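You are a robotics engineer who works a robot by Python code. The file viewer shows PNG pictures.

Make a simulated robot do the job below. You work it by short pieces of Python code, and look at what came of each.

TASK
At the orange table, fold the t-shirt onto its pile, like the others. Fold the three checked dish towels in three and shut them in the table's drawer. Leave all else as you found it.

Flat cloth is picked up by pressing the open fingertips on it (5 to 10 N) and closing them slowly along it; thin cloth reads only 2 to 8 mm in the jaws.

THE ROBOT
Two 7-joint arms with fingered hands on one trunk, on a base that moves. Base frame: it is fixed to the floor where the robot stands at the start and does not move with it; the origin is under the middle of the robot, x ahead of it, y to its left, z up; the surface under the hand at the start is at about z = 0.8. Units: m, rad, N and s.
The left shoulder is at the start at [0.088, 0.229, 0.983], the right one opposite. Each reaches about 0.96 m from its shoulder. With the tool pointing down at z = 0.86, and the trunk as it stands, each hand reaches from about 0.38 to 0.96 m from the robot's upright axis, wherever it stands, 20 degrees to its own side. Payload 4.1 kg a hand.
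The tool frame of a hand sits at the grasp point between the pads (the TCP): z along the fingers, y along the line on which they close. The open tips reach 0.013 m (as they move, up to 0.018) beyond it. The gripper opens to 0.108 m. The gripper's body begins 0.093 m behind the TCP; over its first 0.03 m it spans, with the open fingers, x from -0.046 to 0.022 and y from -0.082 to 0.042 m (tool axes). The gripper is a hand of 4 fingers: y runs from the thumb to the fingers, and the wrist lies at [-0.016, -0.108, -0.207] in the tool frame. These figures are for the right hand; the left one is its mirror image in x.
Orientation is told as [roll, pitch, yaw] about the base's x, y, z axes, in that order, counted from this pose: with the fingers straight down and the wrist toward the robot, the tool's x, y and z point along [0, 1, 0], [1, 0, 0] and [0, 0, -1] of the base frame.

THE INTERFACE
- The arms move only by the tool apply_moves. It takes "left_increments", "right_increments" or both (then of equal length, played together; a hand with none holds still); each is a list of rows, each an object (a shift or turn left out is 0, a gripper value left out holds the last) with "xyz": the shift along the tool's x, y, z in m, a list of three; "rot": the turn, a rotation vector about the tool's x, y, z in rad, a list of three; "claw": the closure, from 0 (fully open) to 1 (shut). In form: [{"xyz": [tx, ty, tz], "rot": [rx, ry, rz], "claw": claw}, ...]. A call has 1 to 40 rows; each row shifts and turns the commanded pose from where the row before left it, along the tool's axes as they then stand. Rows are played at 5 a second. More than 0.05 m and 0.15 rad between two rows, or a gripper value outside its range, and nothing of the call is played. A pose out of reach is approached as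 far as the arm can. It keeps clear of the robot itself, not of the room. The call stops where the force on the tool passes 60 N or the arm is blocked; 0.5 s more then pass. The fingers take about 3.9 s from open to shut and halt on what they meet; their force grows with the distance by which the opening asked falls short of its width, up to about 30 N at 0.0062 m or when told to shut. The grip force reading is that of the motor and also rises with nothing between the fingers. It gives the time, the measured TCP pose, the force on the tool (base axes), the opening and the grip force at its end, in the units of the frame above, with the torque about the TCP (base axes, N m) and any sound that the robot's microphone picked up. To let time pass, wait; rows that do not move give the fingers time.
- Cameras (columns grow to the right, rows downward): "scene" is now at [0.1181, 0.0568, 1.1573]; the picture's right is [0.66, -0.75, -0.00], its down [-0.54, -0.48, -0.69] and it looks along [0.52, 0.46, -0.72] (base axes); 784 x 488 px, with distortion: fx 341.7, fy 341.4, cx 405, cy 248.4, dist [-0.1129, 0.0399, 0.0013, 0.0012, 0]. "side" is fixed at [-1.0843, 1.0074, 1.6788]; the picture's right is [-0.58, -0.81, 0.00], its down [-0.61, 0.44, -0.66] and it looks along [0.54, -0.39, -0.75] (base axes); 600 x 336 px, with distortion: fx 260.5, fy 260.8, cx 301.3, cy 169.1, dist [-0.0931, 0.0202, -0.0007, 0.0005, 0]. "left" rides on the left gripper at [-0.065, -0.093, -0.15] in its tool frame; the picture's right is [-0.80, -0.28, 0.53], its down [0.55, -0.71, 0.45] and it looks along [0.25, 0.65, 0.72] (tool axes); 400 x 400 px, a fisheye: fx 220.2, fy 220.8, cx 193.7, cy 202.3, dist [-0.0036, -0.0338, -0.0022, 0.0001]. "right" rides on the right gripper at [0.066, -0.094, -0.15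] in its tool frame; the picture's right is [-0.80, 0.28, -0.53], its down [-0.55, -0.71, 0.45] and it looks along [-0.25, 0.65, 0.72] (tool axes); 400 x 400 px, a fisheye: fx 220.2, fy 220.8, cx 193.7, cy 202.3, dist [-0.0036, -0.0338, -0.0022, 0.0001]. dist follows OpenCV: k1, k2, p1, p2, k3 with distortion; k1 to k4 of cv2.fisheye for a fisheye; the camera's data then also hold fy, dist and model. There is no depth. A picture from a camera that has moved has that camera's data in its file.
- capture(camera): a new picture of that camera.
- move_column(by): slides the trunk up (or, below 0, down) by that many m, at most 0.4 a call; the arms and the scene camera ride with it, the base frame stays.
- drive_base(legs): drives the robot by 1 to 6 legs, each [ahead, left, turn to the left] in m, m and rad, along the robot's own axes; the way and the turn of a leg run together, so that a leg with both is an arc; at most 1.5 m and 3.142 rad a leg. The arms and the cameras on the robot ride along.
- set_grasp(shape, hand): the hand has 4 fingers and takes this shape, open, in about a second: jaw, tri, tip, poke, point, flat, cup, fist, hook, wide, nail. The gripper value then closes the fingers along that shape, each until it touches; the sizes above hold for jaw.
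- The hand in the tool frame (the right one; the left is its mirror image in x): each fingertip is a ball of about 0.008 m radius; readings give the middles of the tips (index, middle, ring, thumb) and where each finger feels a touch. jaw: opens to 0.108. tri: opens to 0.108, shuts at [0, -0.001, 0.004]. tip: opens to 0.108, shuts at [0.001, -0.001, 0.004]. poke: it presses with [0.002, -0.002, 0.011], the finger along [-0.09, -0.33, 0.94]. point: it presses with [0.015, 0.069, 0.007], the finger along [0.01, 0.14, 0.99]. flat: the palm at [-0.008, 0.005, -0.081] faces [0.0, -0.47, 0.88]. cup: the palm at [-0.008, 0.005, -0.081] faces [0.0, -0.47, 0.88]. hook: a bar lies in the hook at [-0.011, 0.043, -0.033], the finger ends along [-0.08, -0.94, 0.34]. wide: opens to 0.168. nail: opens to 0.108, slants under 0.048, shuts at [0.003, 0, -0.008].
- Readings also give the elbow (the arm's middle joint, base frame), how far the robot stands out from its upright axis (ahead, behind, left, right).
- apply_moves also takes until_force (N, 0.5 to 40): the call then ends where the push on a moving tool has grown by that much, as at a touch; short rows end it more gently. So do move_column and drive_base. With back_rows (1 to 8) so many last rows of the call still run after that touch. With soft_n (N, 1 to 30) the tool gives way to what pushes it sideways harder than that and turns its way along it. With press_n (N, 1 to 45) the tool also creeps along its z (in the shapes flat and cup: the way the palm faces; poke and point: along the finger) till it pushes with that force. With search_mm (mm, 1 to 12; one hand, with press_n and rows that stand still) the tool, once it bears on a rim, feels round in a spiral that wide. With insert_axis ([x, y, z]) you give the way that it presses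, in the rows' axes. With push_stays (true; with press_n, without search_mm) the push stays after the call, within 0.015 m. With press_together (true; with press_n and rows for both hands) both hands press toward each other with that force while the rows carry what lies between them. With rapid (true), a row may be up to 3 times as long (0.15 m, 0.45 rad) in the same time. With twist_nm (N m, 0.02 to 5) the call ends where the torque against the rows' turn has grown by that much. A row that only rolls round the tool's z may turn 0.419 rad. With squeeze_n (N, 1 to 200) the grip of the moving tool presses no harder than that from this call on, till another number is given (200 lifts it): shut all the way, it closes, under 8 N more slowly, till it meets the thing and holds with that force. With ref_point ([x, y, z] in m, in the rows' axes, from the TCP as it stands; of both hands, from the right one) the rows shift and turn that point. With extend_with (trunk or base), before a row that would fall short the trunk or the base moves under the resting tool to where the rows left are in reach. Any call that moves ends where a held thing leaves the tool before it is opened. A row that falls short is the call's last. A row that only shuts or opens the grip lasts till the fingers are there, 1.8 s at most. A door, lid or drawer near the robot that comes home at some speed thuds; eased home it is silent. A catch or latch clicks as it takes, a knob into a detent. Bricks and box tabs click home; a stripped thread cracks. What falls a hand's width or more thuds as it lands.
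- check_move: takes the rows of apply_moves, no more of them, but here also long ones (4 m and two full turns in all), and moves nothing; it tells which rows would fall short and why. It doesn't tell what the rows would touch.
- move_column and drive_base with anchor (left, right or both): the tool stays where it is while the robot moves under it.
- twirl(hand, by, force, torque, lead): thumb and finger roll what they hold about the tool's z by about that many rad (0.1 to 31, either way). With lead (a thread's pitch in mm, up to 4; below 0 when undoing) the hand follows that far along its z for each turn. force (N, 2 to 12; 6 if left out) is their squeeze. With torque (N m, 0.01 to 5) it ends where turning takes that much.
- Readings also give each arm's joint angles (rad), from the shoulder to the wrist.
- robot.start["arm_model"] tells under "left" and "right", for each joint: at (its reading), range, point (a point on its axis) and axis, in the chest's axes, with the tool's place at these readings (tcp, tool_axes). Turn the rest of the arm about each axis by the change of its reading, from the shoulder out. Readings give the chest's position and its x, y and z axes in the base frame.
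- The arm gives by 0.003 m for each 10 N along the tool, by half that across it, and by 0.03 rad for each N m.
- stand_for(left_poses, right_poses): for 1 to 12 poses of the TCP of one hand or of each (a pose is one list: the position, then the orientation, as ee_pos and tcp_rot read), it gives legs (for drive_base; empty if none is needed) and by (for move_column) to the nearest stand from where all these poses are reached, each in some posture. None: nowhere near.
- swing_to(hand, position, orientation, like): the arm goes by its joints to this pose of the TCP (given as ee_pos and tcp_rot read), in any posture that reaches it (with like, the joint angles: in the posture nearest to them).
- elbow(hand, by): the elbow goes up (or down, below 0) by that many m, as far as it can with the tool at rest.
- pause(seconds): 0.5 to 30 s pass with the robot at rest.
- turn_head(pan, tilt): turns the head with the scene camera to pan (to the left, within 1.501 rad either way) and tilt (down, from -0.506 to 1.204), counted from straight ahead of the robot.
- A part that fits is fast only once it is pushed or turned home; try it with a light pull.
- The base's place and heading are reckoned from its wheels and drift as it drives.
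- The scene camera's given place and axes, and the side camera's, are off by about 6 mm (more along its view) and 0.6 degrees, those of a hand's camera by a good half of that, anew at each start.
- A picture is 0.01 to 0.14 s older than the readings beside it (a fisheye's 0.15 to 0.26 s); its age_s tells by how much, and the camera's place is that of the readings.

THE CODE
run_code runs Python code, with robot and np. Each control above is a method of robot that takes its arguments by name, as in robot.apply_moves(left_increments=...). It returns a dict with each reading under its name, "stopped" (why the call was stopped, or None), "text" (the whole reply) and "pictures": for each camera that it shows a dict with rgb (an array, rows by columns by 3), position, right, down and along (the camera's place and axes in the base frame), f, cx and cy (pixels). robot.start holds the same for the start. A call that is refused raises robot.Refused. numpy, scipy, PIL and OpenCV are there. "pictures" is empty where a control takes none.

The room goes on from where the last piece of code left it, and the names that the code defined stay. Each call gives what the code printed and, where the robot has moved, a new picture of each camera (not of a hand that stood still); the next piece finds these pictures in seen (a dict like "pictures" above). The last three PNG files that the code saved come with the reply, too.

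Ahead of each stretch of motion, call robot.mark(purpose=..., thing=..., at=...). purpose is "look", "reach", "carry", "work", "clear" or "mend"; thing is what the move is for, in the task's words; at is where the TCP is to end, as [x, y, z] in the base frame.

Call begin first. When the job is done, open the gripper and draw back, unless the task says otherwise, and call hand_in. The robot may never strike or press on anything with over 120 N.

Request:
begin()

```text
The code runs in /workdir/runs/start0.
time_s: 0.0
left_ee_pos: [0.3154, 0.4538, 0.9358]
left_tcp_rot: [-0.002, -0.002, 0.002]
left_contact_force: [0.0, 0.0, 0.0]
left_ft_torque: [0.0, 0.0, 0.0]
left_grip_width: 0.1076
left_grip_force: 0.0
left_shape: jaw
left_fingertips: [[-0.0091, 0.0612, 0.0034], [0.0108, 0.0609, 0.0041], [0.0279, 0.0623, -0.0002], [0.0068, -0.0612, 0.002]]
left_joint angles: [2.173, 0.344, 1.581, 2.236, -1.669, -1.787, -2.11]
left_elbow: [0.402, 0.211, 1.203]
right_ee_pos: [0.6214, 0.027, 0.9219]
right_tcp_rot: [0.0, 0.002, 0.0]
right_contact_force: [0.0, 0.0, 0.0]
right_ft_torque: [0.0, 0.0, 0.0]
right_grip_width: 0.108
right_grip_force: 0.2
right_shape: jaw
right_fingertips: [[0.0083, 0.0604, 0.0043], [-0.0102, 0.0619, 0.0034], [-0.0284, 0.0615, 0.0003], [-0.0067, -0.0615, 0.0017]]
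right_joint angles: [1.663, 0.621, -0.962, 1.573, -2.019, 1.716, -1.95]
right_elbow: [0.46, -0.309, 1.051]
trunk travel left (down, up): [-0.457, 0.483]
robot x, y, heading: [0.0008, 0.0001, 0.004]
stands out: [0.7, 0.29, 0.55, 0.38]
chest position: [0.0039, 0.0007, 0.9501]
chest axes: [[1.0, 0.0, -0.0041], [0.0, 1.0, -0.0008], [0.0041, 0.0008, 1.0]]
head pan, tilt: [0.723, 0.803]
at 0 s; pictures: scene, right, left, side
```

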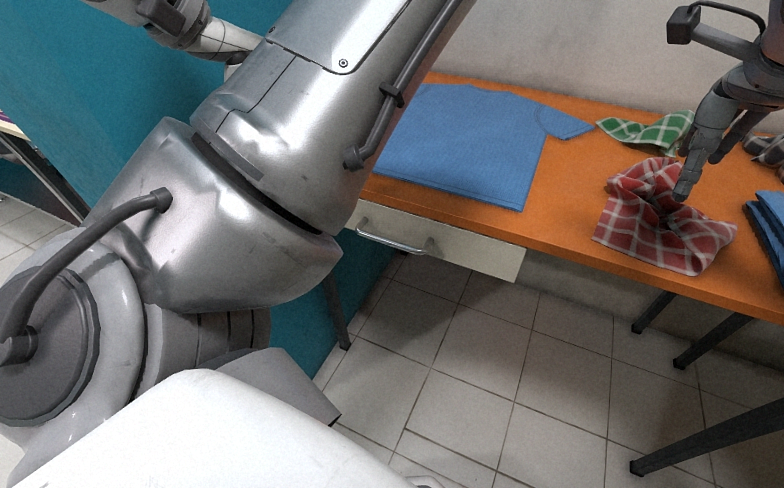

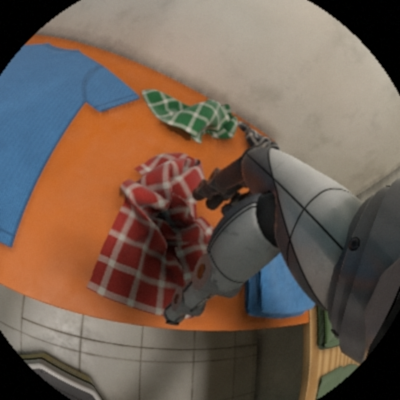

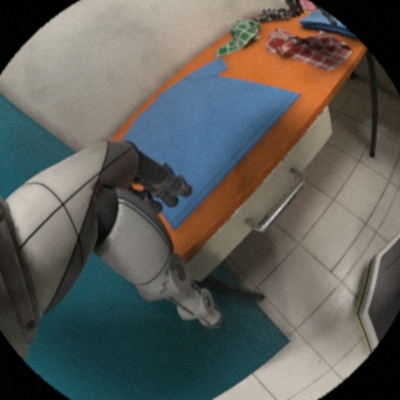

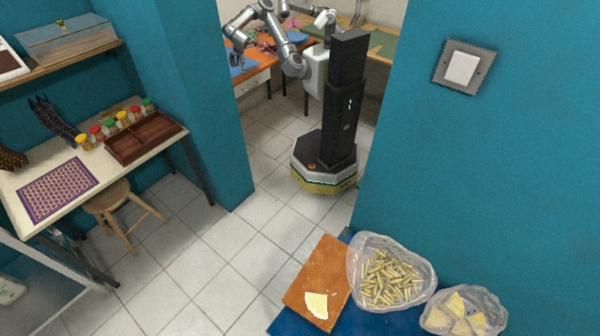

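```python
import numpy as np, cv2, json
from PIL import Image
s=robot.start
print(s.keys())
for k,v in s['pictures'].items():
    print(k,{kk:(vv if kk!='rgb' else vv.shape) for kk,vv in v.items()})
print(s['arm_model'])
print([m for m in dir(robot) if not m.startswith('_')])
def save(p,name,scale=2,box=None):
    im=Image.fromarray(p['rgb'] if isinstance(p,dict) else p)
    if box: im=im.crop(box)
    im=im.resize((int(im.width*scale),int(im.height*scale)),Image.LANCZOS); im.save(name)
save(s['pictures']['scene'],'a.png',2)
save(s['pictures']['right'],'b.png',2.5)
save(s['pictures']['side'],'c.png',4,(200,0,450,200))
```

```text
dict_keys(['stopped', 'text', 'time_s', 'left_ee_pos', 'left_tcp_rot', 'left_contact_force', 'left_ft_torque', 'left_grip_width', 'left_grip_force', 'left_shape', 'left_fingertips', 'left_joint angles', 'left_elbow', 'right_ee_pos', 'right_tcp_rot', 'right_contact_force', 'right_ft_torque', 'right_grip_width', 'right_grip_force', 'right_shape', 'right_fingertips', 'right_joint angles', 'right_elbow', 'trunk travel left (down, up)', 'robot x, y, heading', 'stands out', 'chest position', 'chest axes', 'head pan, tilt', 'pictures', 'arm_model'])
scene {'position': array([0.1181, 0.0568, 1.1573]), 'right': array([ 0.6613, -0.7501, -0.0021]), 'down': array([-0.5422, -0.4761, -0.6923]), 'along': array([ 0.5183,  0.459 , -0.7216]), 'f': 341.7, 'cx': 405.0, 'cy': 248.4, 'fy': 341.4, 'dist': array([-0.1129,  0.0399,  0.0013,  0.0012,  0.    ]), 'model': 'radial', 'age_s': 0.026, 'rgb': (488, 784, 3)}
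right {'position': array([0.5274, 0.0923, 1.0725]), 'right': array([ 0.2849, -0.7982,  0.5309]), 'down': array([-0.7066, -0.5491, -0.4465]), 'along': array([ 0.6478, -0.2479, -0.7204]), 'f': 220.2, 'cx': 193.7, 'cy': 202.3, 'fy': 220.8, 'dist': array([-0.0036, -0.0338, -0.0022,  0.0001]), 'model': 'fisheye', 'age_s': 0.204, 'rgb': (400, 400, 3)}
left {'position': array([0.2227, 0.3887, 1.0864]), 'right': array([-0.2817, -0.7989, -0.5315]), 'down': array([-0.707 ,  0.5472, -0.448 ]), 'along': array([ 0.6488,  0.2494, -0.7189]), 'f': 220.2, 'cx': 193.7, 'cy': 202.3, 'fy': 220.8, 'dist': array([-0.0036, -0.0338, -0.0022,  0.0001]), 'model': 'fisheye', 'age_s': 0.187, 'rgb': (400, 400, 3)}
side {'position': array([-1.0843,  1.0074,  1.6788]), 'right': array([-0.5826, -0.8127,  0.    ]), 'down': array([-0.6098,  0.4371, -0.6611]), 'along': array([ 0.5373, -0.3852, -0.7503]), 'f': 260.5, 'cx': 301.3, 'cy': 169.1, 'fy': 260.8, 'dist': array([-0.0931,  0.0202, -0.0007,  0.0005,  0.    ]), 'model': 'radial', 'age_s': 0.098, 'rgb': (336, 600, 3)}
{'left': {'at': [2.17381, 0.34296, 1.58162, 2.23577, -1.66819, -1.78722, -2.11045], 'range': [[-1.15192, 2.96706], [-0.40143, 2.56563], [-2.56563, 2.56563], [0.03491, 2.51327], [-2.86234, 2.86234], [-2.00713, 2.00713], [-3.00197, 3.00197]], 'point': [[0.0661, 0.1649, 0.0007], [0.0839, 0.2284, 0.0334], [0.1782, 0.2139, 0.0974], [0.3972, 0.2103, 0.255], [0.3609, 0.3143, 0.2597], [0.1976, 0.4686, 0.1951], [0.2311, 0.4686, 0.1515]], 'axis': [[0.0012, -0.9551, -0.2963], [-0.5703, -0.244, 0.7844], [-0.8206, 0.1268, -0.5572], [-0.5706, -0.2336, 0.7873], [0.5303, -0.8369, 0.136], [0.6796, 0.5154, 0.5221], [-0.6091, -0.0004, 0.7931]], 'slides': [False, False, False, False, False, False, False], 'tcp': [0.3077, 0.4524, -0.0109], 'tool_axes': [[-0.0016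, 1.0, -0.0008], [1.0, 0.0016, 0.0091], [0.0091, -0.0008, -1.0]]}, 'right': {'at': [1.6626, 0.62116, -0.96203, 1.57219, -2.02004, 1.71566, -1.94971], 'range': [[-1.15192, 2.96706], [-0.40143, 2.56563], [-2.56563, 2.56563], [0.03491, 2.51327], [-2.86234, 2.86234], [-2.00713, 2.00713], [-3.00197, 3.00197]], 'point': [[0.0661, -0.1664, 0.0004], [0.0877, -0.233, 0.0232], [0.1961, -0.2647, 0.0439], [0.4556, -0.3097, 0.1028], [0.5068, -0.2213, 0.1442], [0.5042, 0.0091, 0.1833], [0.5376, 0.0092, 0.1396]], 'axis': [[-0.0012, -0.9556, 0.2948], [0.0956, -0.2935, -0.9512], [0.9441, -0.2761, 0.1801], [-0.2588, -0.2826, 0.9237], [0.2028, 0.919, 0.338], [-0.7382, 0.3703, -0.5638], [0.6073, 0.0011, -0.7945]], 'slides': [False, False, False, False, False, False, False], 'tcp': [0.6139, 0.0256, -0.0229], 'tool_axes': [[-0.0004, 1.0, 0.0011], [1.0, 0.0004, 0.0069], [0.0069, 0.0011, -1.0]]}}
['Refused', 'start']
at 0 s; pictures: a.png, b.png, c.png
```

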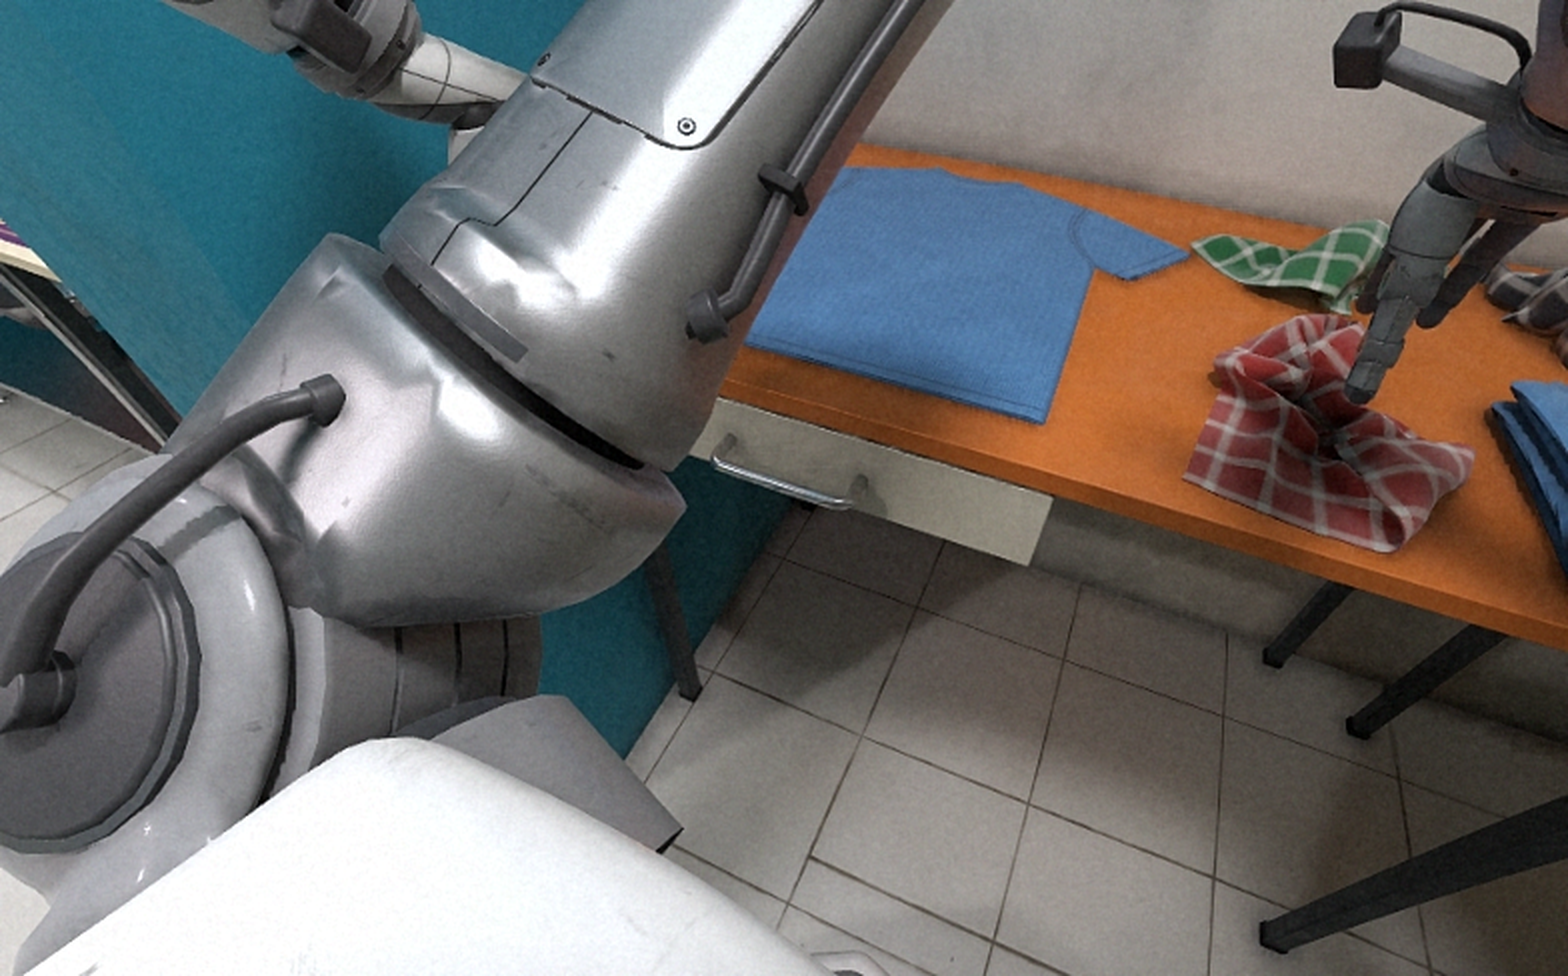

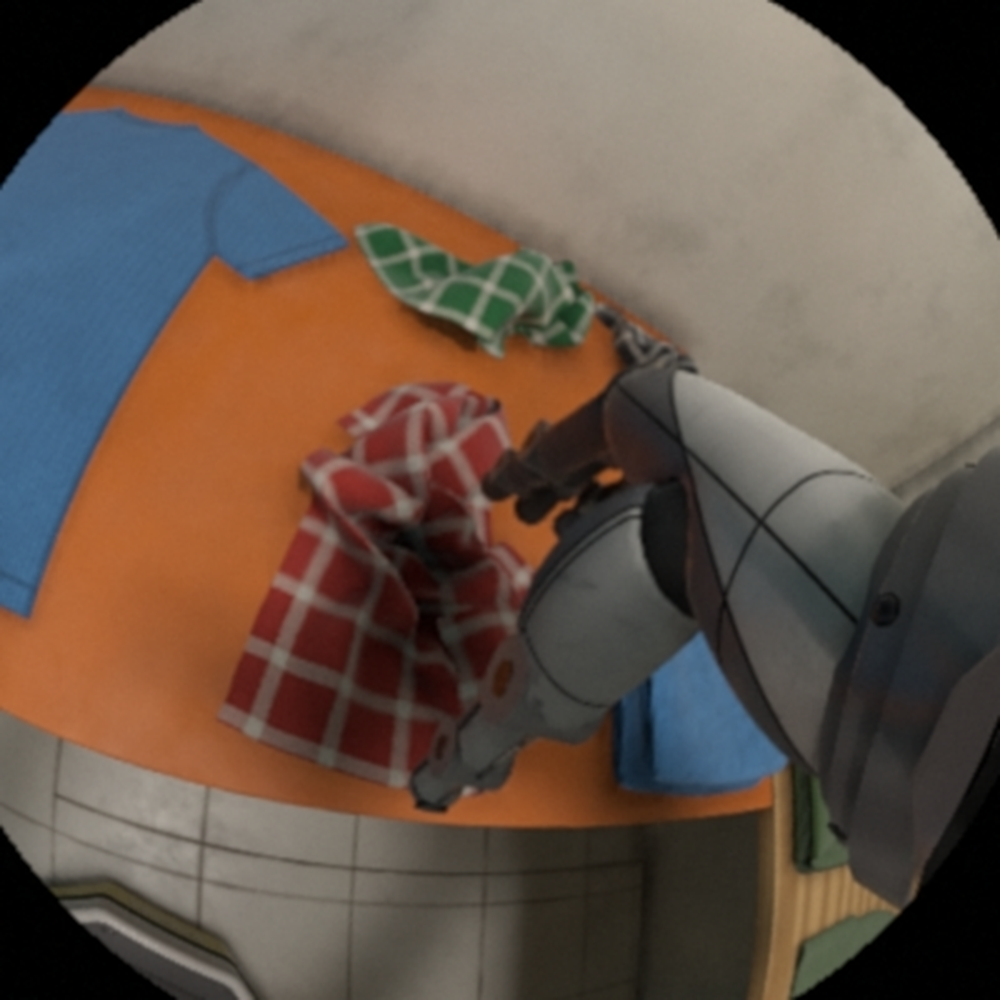

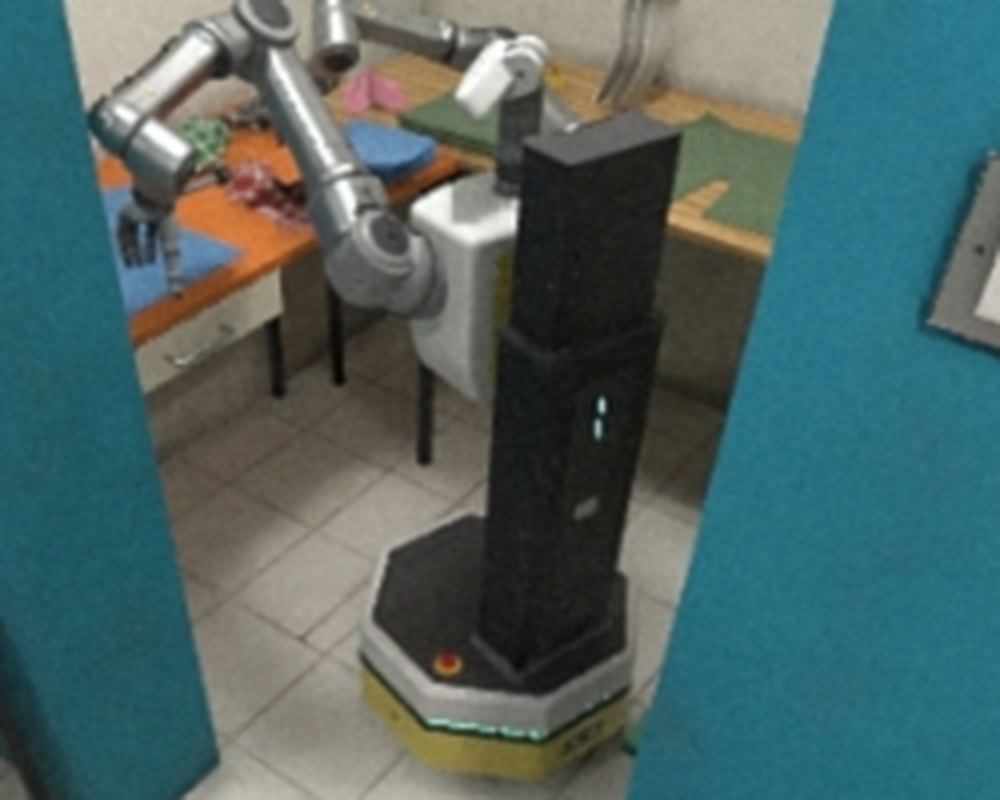

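```python
from scipy.spatial.transform import Rotation as Rot
from PIL import ImageDraw
def camK(p):
    return np.array([[p['f'],0,p['cx']],[0,p['fy'],p['cy']],[0,0,1.]])
def camR(p):
    R=np.array([p['right'],p['down'],p['along']],float)
    u,_,vt=np.linalg.svd(R); return u@vt
def proj(p,P):
    P=np.atleast_2d(np.asarray(P,float)); X=(P-np.array(p['position']))@camR(p).T
    d=np.array(p['dist'])
    if p['model']=='fisheye':
        r=np.hypot(X[:,0],X[:,1])+1e-12; th=np.arctan2(r,X[:,2])
        td=th*(1+d[0]*th**2+d[1]*th**4+d[2]*th**6+d[3]*th**8)
        u=X[:,0]/r*td; v=X[:,1]/r*td; bad=th>1.2
    else:
        z=np.maximum(X[:,2],1e-6); x=X[:,0]/z; y=X[:,1]/z; r2=x*x+y*y
        k=1+d[0]*r2+d[1]*r2**2+d[4]*r2**3
        u=x*k+2*d[2]*x*y+d[3]*(r2+2*x*x); v=y*k+d[2]*(r2+2*y*y)+2*d[3]*x*y; bad=(X[:,2]<0.01)|(r2>4)
    o=np.stack([u*p['f']+p['cx'],v*p['fy']+p['cy']],1); o[bad]=-1000
    return o
def ray(p,uv):
    uv=np.array(uv,float).reshape(-1,1,2)
    if p['model']=='fisheye': n=cv2.fisheye.undistortPoints(uv,camK(p),np.array(p['dist'],float))
    else: n=cv2.undistortPointsIter(uv,camK(p),np.array(p['dist'],float),None,None,(3,50,1e-9))
    n=n.reshape(-1,2); d=np.c_[n,np.ones(len(n))]@camR(p)
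    return d/np.linalg.norm(d,axis=1,keepdims=True)
def onz(p,uv,z):
    d=ray(p,uv); o=np.array(p['position']); t=(z-o[2])/d[:,2]
    return o+d*t[:,None]
def tri(pairs):
    A=np.zeros((3,3)); b=np.zeros(3)
    for p,uv in pairs:
        d=ray(p,uv)[0]; M=np.eye(3)-np.outer(d,d); A+=M; b+=M@np.array(p['position'])
    X=np.linalg.solve(A,b)
    return X,[float(np.linalg.norm(np.cross(X-np.array(p['position']),ray(p,uv)[0]))) for p,uv in pairs]
def ortho(p,name=None,z=0.8,xr=(0.3,1.2),yr=(-0.6,1.0),res=0.001,grid=0.1,marks=None):
    xs=np.arange(xr[1],xr[0],-res); ys=np.arange(yr[1],yr[0],-res)
    X,Y=np.meshgrid(xs,ys,indexing='ij')
    uv=proj(p,np.c_[X.ravel(),Y.ravel(),np.full(X.size,z)]).astype(np.float32)
    im=cv2.remap(np.ascontiguousarray(p['rgb']),uv[:,0].reshape(X.shape),uv[:,1].reshape(X.shape),cv2.INTER_CUBIC)
    if name:
        I=Image.fromarray(im); D=ImageDraw.Draw(I,'RGBA')
        if grid:
            for x in np.arange(np.ceil(xr[0]/grid)*grid,xr[1],grid):
                r=(xr[1]-x)/res; D.line([(0,r),(I.width,r)],fill=(255,255,0,70)); D.text((2,r),'%.2f'%x,fill=(255,255,0,255))
            for y in np.arange(np.ceil(yr[0]/grid)*grid,yr[1],grid):
                c=(yr[1]-y)/res; D.line([(c,0),(c,I.height)],fill=(255,255,0,70)); D.text((c+2,2),'%.2f'%y,fill=(255,255,0,255))
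        for m in (marks or []):
            r=(xr[1]-m[0])/res; c=(yr[1]-m[1])/res; D.ellipse([c-4,r-4,c+4,r+4],outline=(255,0,255,255),width=2)
        I.save(name)
    return im
S0=s['pictures']
robot.mark(purpose='look',thing='orange table, pile and towels',at=[0.6214,0.027,0.9219])
r=robot.turn_head(pan=-0.2,tilt=0.6)
print(r['text'])
P1=robot.capture(camera='scene')['pictures']['scene']
save(P1,'a.png',2)
ortho(S0['scene'],'b.png')
ortho(S0['right'],'c.png')
```

```text
time_s: 1.6
left_ee_pos: [0.3157, 0.4538, 0.9358]
left_tcp_rot: [-0.003, 0.0, 0.002]
left_contact_force: [0.2, 0.0, 0.2]
left_ft_torque: [0.02, 0.05, 0.01]
left_grip_width: 0.1076
left_grip_force: 0.1
left_shape: jaw
left_fingertips: [[-0.0091, 0.0612, 0.0034], [0.0108, 0.0609, 0.0041], [0.0279, 0.0623, -0.0002], [0.0068, -0.0612, 0.002]]
left_joint angles: [2.173, 0.342, 1.581, 2.234, -1.669, -1.787, -2.108]
left_elbow: [0.402, 0.211, 1.203]
right_ee_pos: [0.6217, 0.0271, 0.922]
right_tcp_rot: [-0.002, 0.002, 0.0]
right_contact_force: [-0.6, 0.1, 0.2]
right_ft_torque: [-0.06, -0.06, 0.02]
right_grip_width: 0.108
right_grip_force: 0.1
right_shape: jaw
right_fingertips: [[0.0083, 0.0604, 0.0043], [-0.0102, 0.0619, 0.0034], [-0.0284, 0.0615, 0.0003], [-0.0067, -0.0615, 0.0017]]
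right_joint angles: [1.663, 0.621, -0.962, 1.569, -2.019, 1.716, -1.951]
right_elbow: [0.46, -0.309, 1.051]
trunk travel left (down, up): [-0.457, 0.483]
robot x, y, heading: [0.0008, 0.0001, 0.004]
stands out: [0.7, 0.29, 0.55, 0.38]
chest position: [0.0039, 0.0007, 0.9501]
chest axes: [[1.0, 0.0, -0.0041], [0.0, 1.0, -0.0007], [0.0041, 0.0007, 1.0]]
head pan, tilt: [-0.201, 0.6]
at 2 s; pictures: scene, side, a.png, b.png, c.png
```

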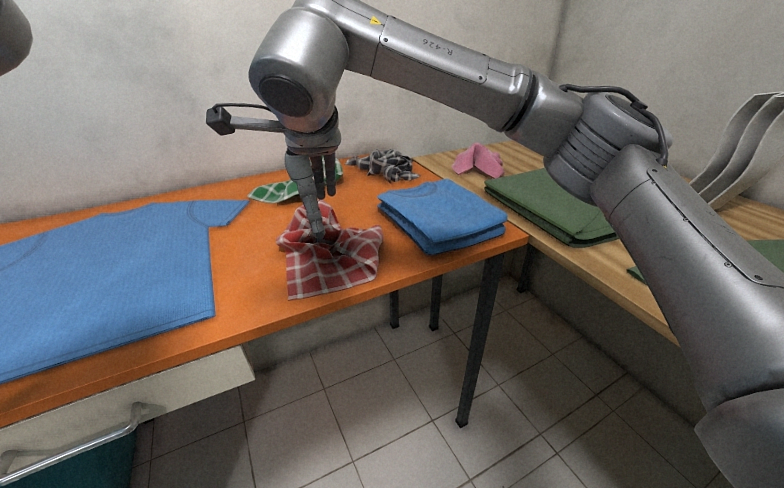

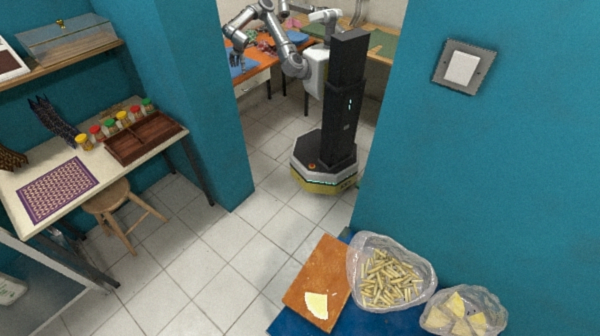

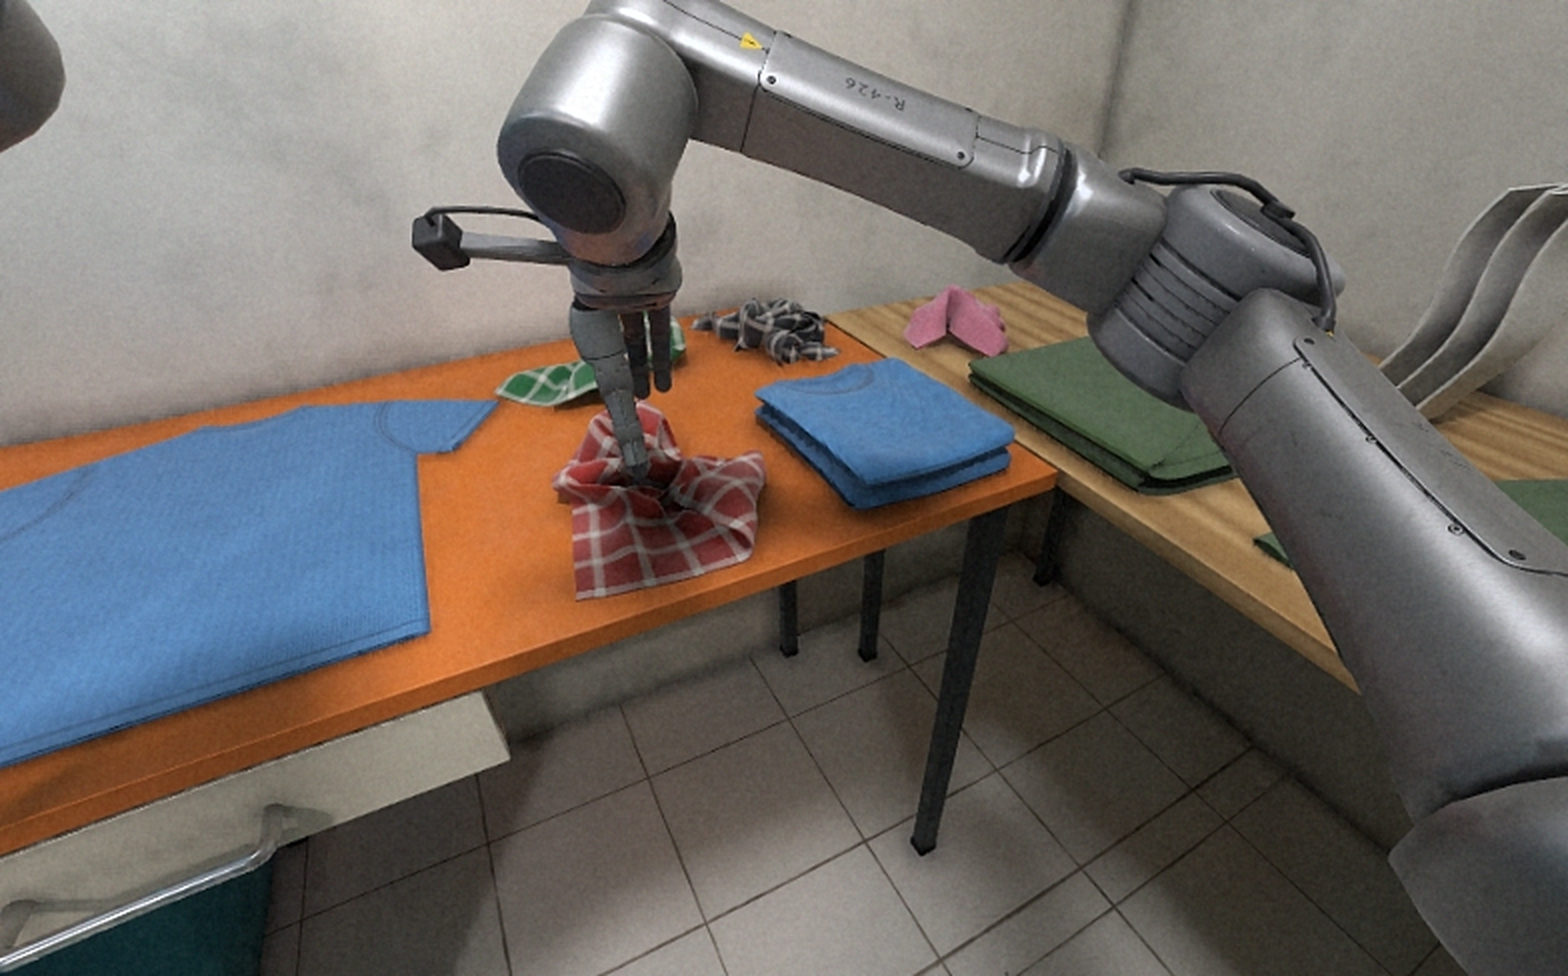

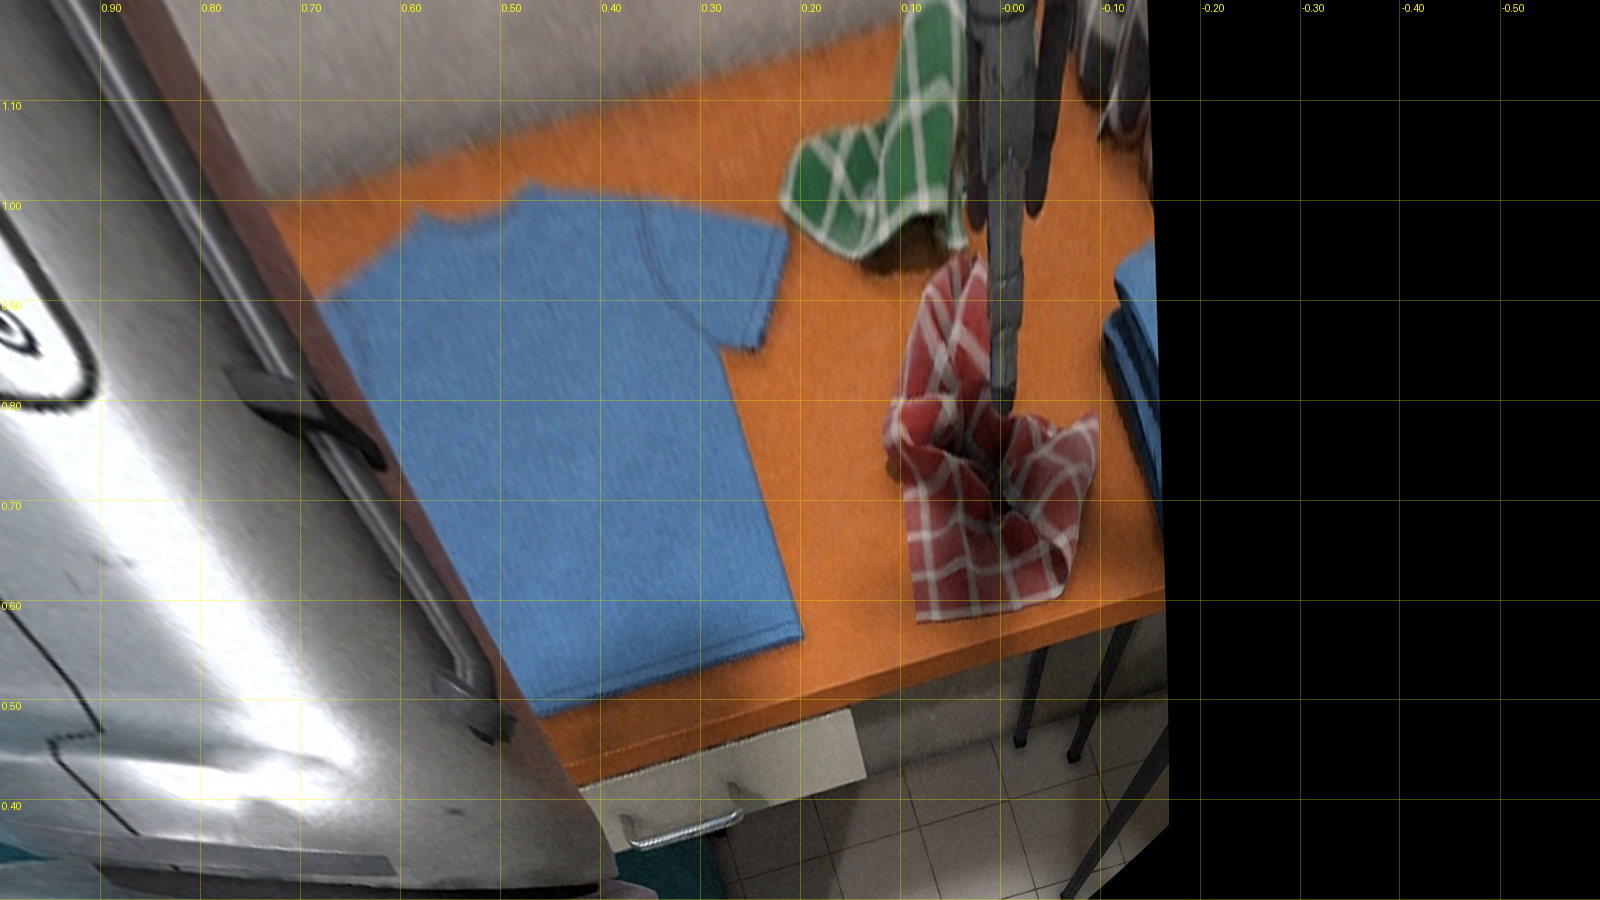

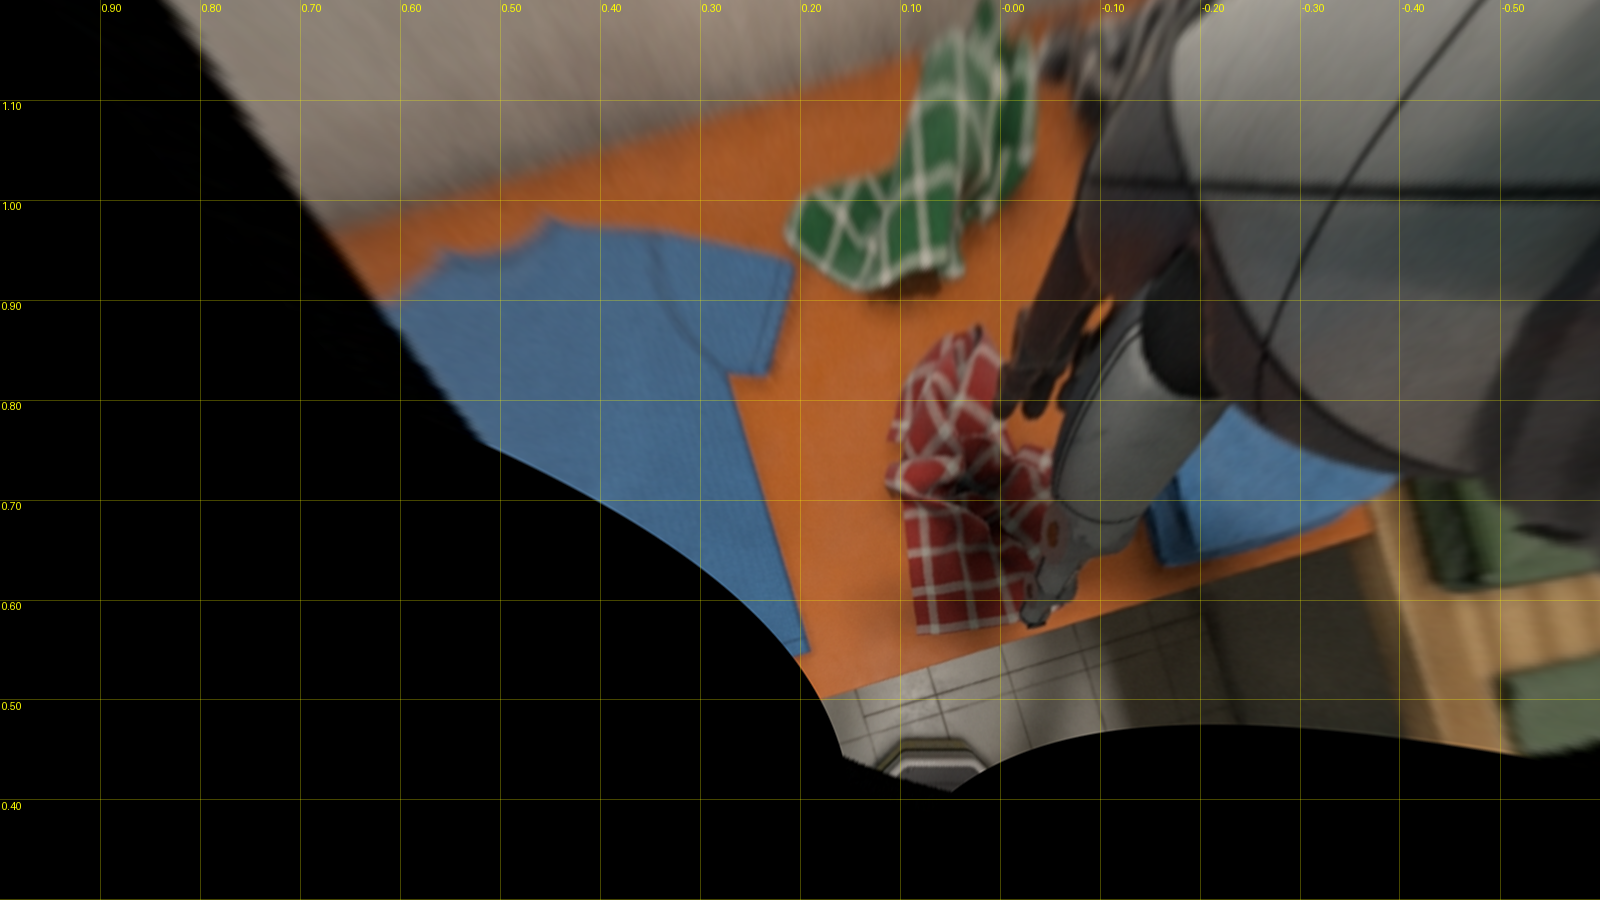

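```python
np.set_printoptions(precision=4,suppress=True,linewidth=160)
sc0,rg0,lf0,sd0=S0['scene'],S0['right'],S0['left'],S0['side']
print('hem R',tri([(sc0,(522.5,211)),(P1,(214.5,316)),(rg0,(12,247)),(lf0,(299,95))]))
print('sleeve',tri([(sc0,(595,127)),(P1,(249,200)),(rg0,(139,97))]))
print('red corner',tri([(sc0,(592,239)),(P1,(288.5,300)),(rg0,(88,287))]))
print('table corner',tri([(P1,(529,236)),(rg0,(309,322))]))
print('jambs',onz(sd0,[(232,212),(254,192),(350,226),(212,203)],0))
print('legs',onz(P1,[(462,425),(394,327),(434,329),(523,291)],0), onz(sc0,[(345,348),(637,473),(637,332),(679,367)],0))
print('teal wall base',onz(sc0,[(313,378),(335,340),(395,255)],0), onz(lf0,[(289,340),(240,297),(200,385)],0))
save(lf0,'a.png',2.5)
save(P1,'b.png',6,(330,130,560,270))
ortho(lf0,'c.png')
```

```text
hem R (array([0.5507, 0.1919, 0.8079]), [0.003516819952218276, 0.0041304229779744565, 0.0057686824943454255, 0.002594219323302181])
sleeve (array([0.8846, 0.1937, 0.8355]), [0.0021534733669399363, 0.0018306583020476868, 0.001740585974545968])
red corner (array([0.5649, 0.0824, 0.8093]), [0.001879308948867217, 0.00261541484265229, 0.000811923924127796])
table corner (array([ 0.6728, -0.3866,  0.7968]), [0.0029294578410406147, 0.002929457841040915])
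jambs [[ 0.0721  0.8235  0.    ]
 [ 0.1401  0.5954  0.    ]
 [-0.5343  0.1787  0.    ]
 [ 0.2375  0.9167  0.    ]]
legs [[ 0.7015 -0.3363  0.    ]
 [ 1.2054 -0.1827  0.    ]
 [ 1.1576 -0.3583  0.    ]
 [ 1.3123 -0.8804  0.    ]] [[ 0.4188  0.6218  0.    ]
 [ 0.7077 -0.3481  0.    ]
 [ 1.2112 -0.1981  0.    ]
 [ 1.1622 -0.3682  0.    ]]
teal wall base [[0.2646 0.6192 0.    ]
 [0.4157 0.6747 0.    ]
 [0.8873 0.7997 0.    ]] [[0.1668 0.582  0.    ]
 [0.4865 0.7221 0.    ]
 [0.0839 1.1177 0.    ]]
at 2 s; pictures: a.png, b.png, c.png
```

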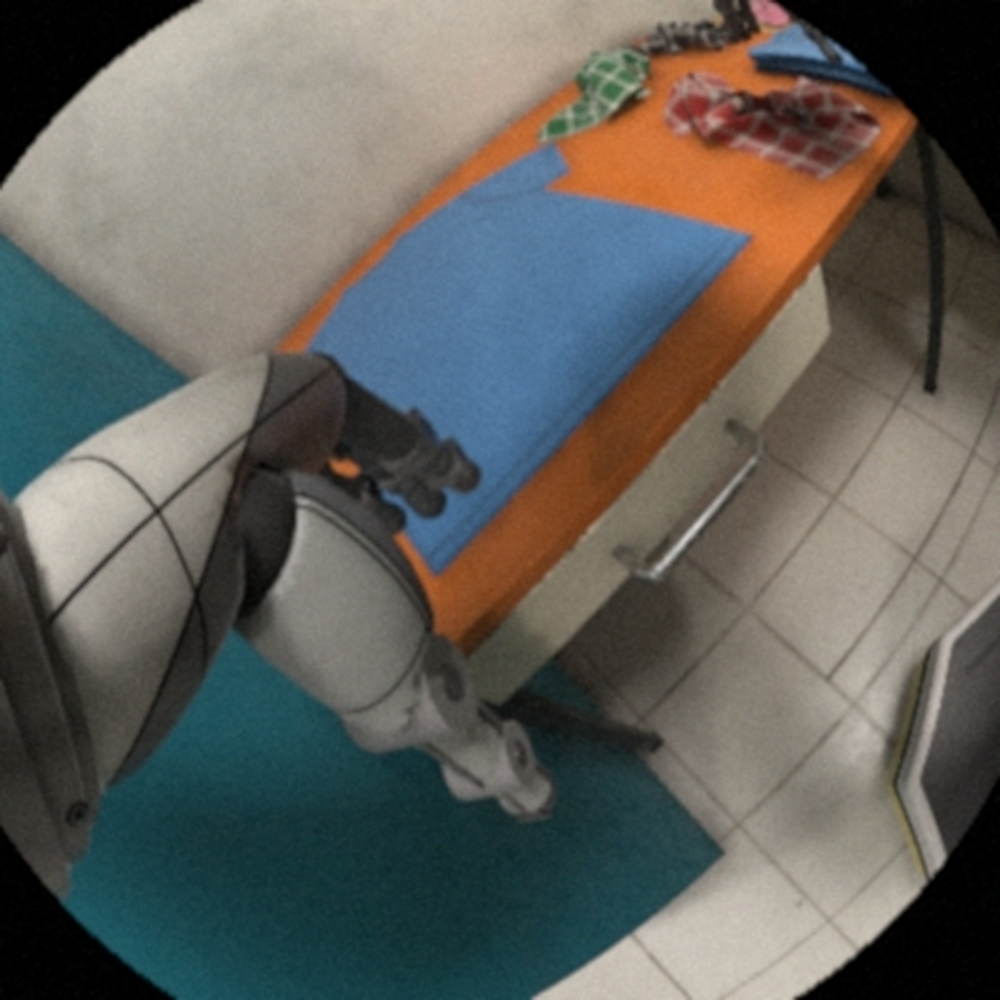

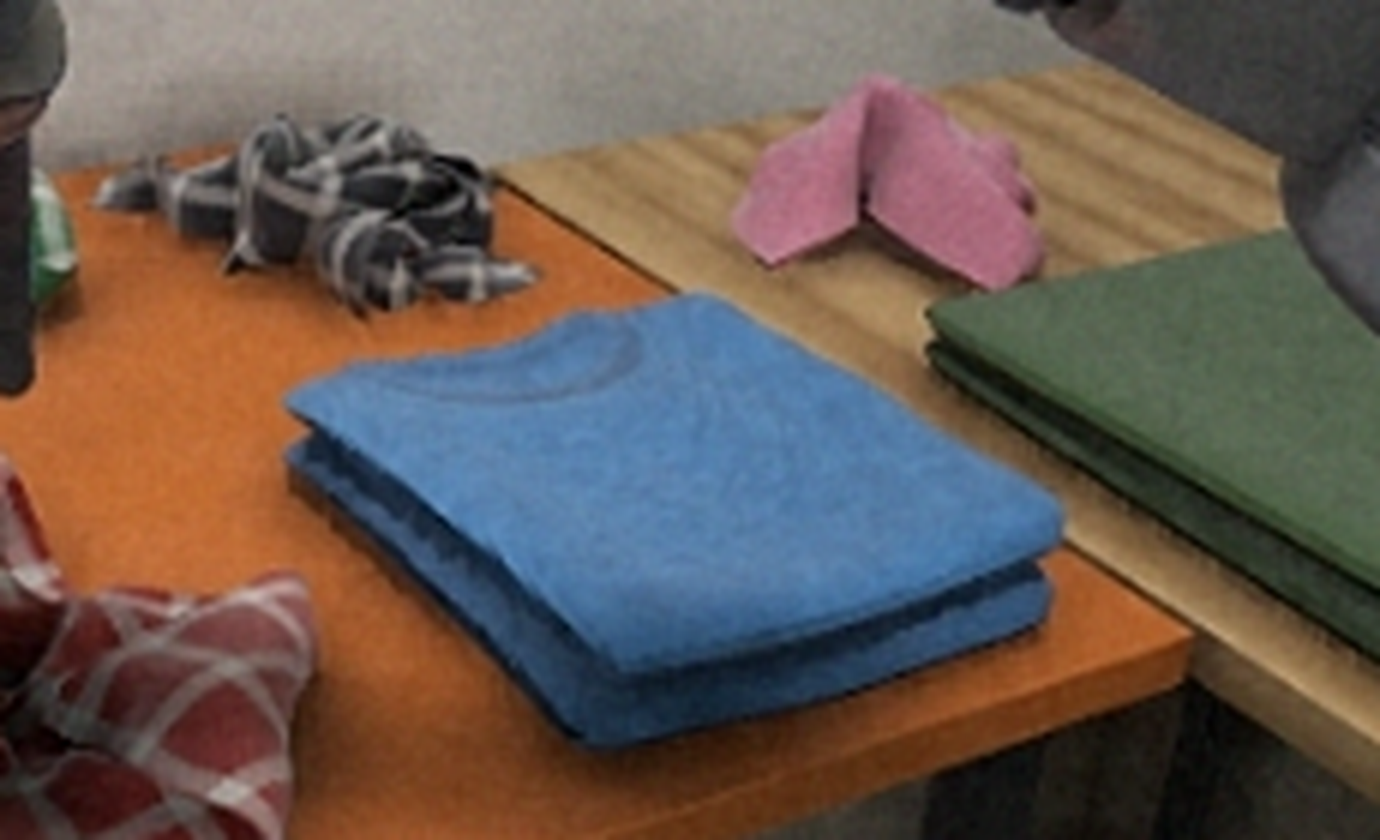

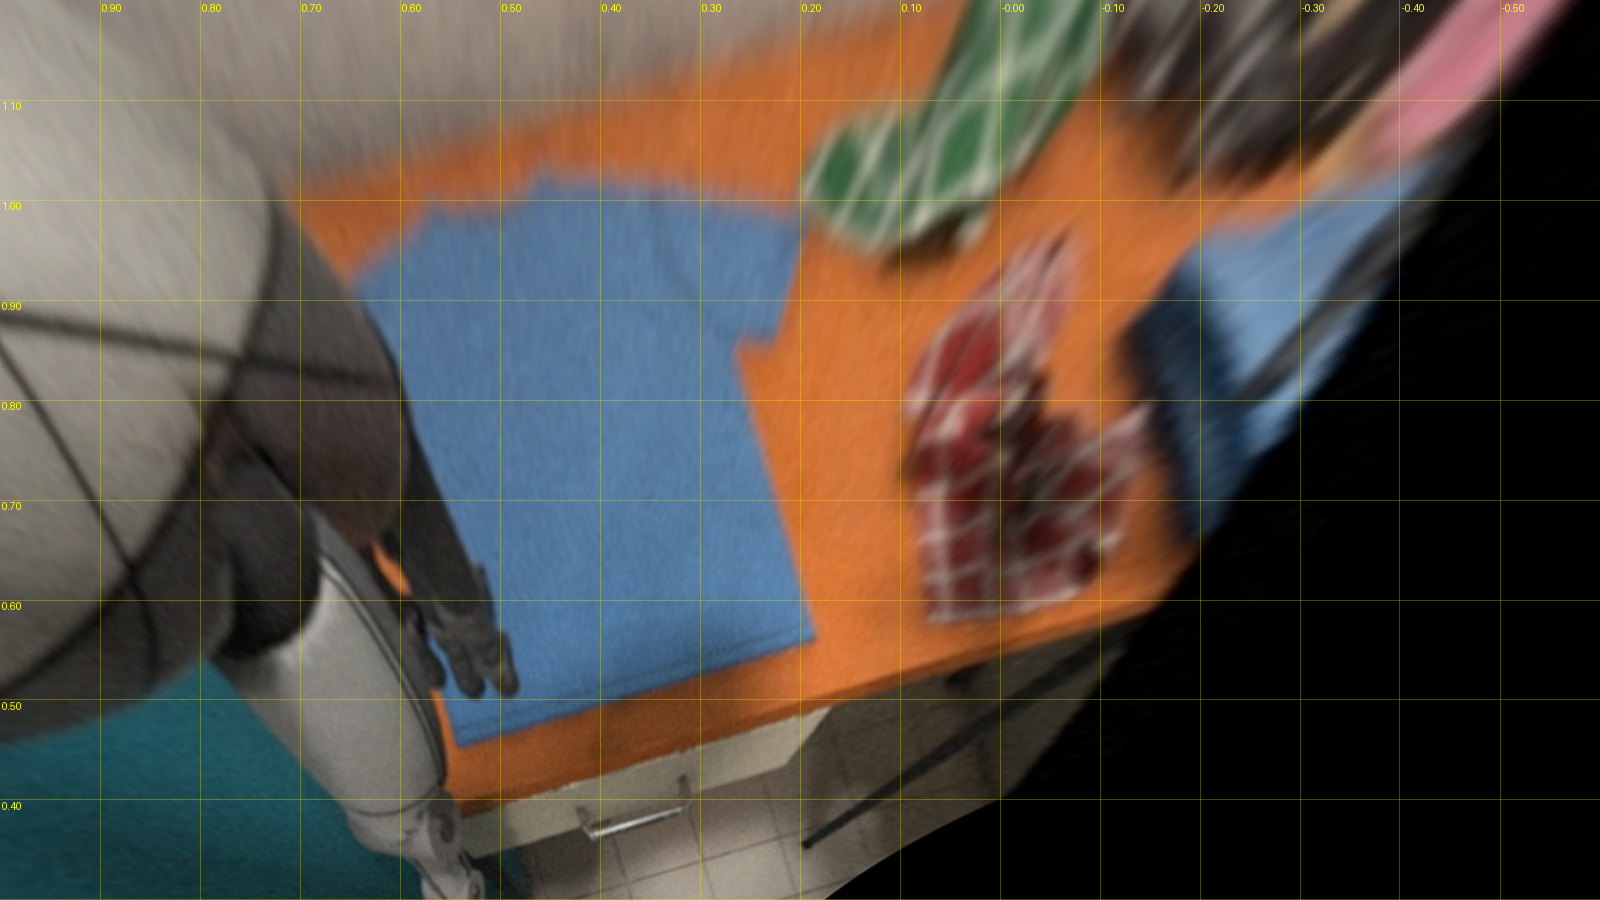

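```python
import time
AM=s['arm_model']
def fk_chest(h,q):
    m=AM[h]; R=np.eye(3); t=np.zeros(3); pts=[]; axs=[]
    for i in range(7):
        p=np.array(m['point'][i]); a=np.array(m['axis'][i]); a=a/np.linalg.norm(a)
        pts.append(R@p+t); axs.append(R@a)
        Ri=Rot.from_rotvec(a*(q[i]-m['at'][i])).as_matrix()
        t=t+R@(p-Ri@p); R=R@Ri
    T=np.array(m['tool_axes']).T
    u,_,vt=np.linalg.svd(T); T=u@vt
    return R@np.array(m['tcp'])+t, R@T, np.array(pts), np.array(axs)
def fk(h,q,st):
    C=np.array(st['chest axes']).T; c=np.array(st['chest position'])
    p,R,pts,axs=fk_chest(h,q)
    return C@p+c, C@R, pts@C.T+c, axs@C.T
for h in ['left','right']:
    p,R,pts,axs=fk(h,r[h+'_joint angles'],r); print(h,p,r[h+'_ee_pos']); print(R); print(pts)
    print(np.linalg.norm(np.diff(pts,axis=0),axis=1))
c=robot.check_move(right_increments=[{'xyz':[0,0.1,0]}])
print(c)
ortho(P1,'a.png',z=0.805,xr=(0.3,1.3),yr=(-0.6,0.9))
e=onz(P1,[(0,412),(100,383),(200,346),(300,311),(400,277),(529,236)],0.805); print(e)
```

```text
left [0.3116 0.4533 0.9379] [0.3157, 0.4538, 0.9358]
[[-0.002   1.      0.0029]
 [ 1.      0.002  -0.0012]
 [-0.0012  0.0029 -1.    ]]
[[0.07   0.1656 0.9504]
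 [0.0879 0.2291 0.983 ]
 [0.1826 0.2146 1.0465]
 [0.4024 0.2109 1.203 ]
 [0.3662 0.3149 1.208 ]
 [0.2028 0.4696 1.1446]
 [0.236  0.4696 1.1008]]
[0.0736 0.1149 0.2698 0.1103 0.2338 0.055 ]
right [0.6182 0.026  0.9249] [0.6217, 0.0271, 0.922]
[[ 0.0011  1.      0.0012]
 [ 1.     -0.0011  0.0004]
 [ 0.0004  0.0012 -1.    ]]
[[ 0.07   -0.1657  0.9503]
 [ 0.0917 -0.2323  0.9731]
 [ 0.2002 -0.2639  0.9934]
 [ 0.4599 -0.3088  1.0514]
 [ 0.5115 -0.2206  1.0926]
 [ 0.5097  0.0098  1.1317]
 [ 0.5428  0.0098  1.0879]]
[0.0736 0.1148 0.2699 0.1102 0.2337 0.055 ]
{'stopped': None, 'text': 'every row is in reach\nright fingertips at the last pose, as now bent (base frame): [[0.781, 0.035, 0.919], [0.782, 0.016, 0.919], [0.782, -0.002, 0.923], [0.659, 0.019, 0.921]]', 'every row is in reach': '', 'right fingertips at the last pose, as now bent (base frame)': [[0.781, 0.035, 0.919], [0.782, 0.016, 0.919], [0.782, -0.002, 0.923], [0.659, 0.019, 0.921]], 'pictures': {}}
[[ 0.4348  0.4103  0.805 ]
 [ 0.4525  0.3177  0.805 ]
 [ 0.4934  0.2033  0.805 ]
 [ 0.5385  0.0657  0.805 ]
 [ 0.5892 -0.0992  0.805 ]
 [ 0.6658 -0.3821  0.805 ]]
at 2 s; pictures: scene, side, a.png
```

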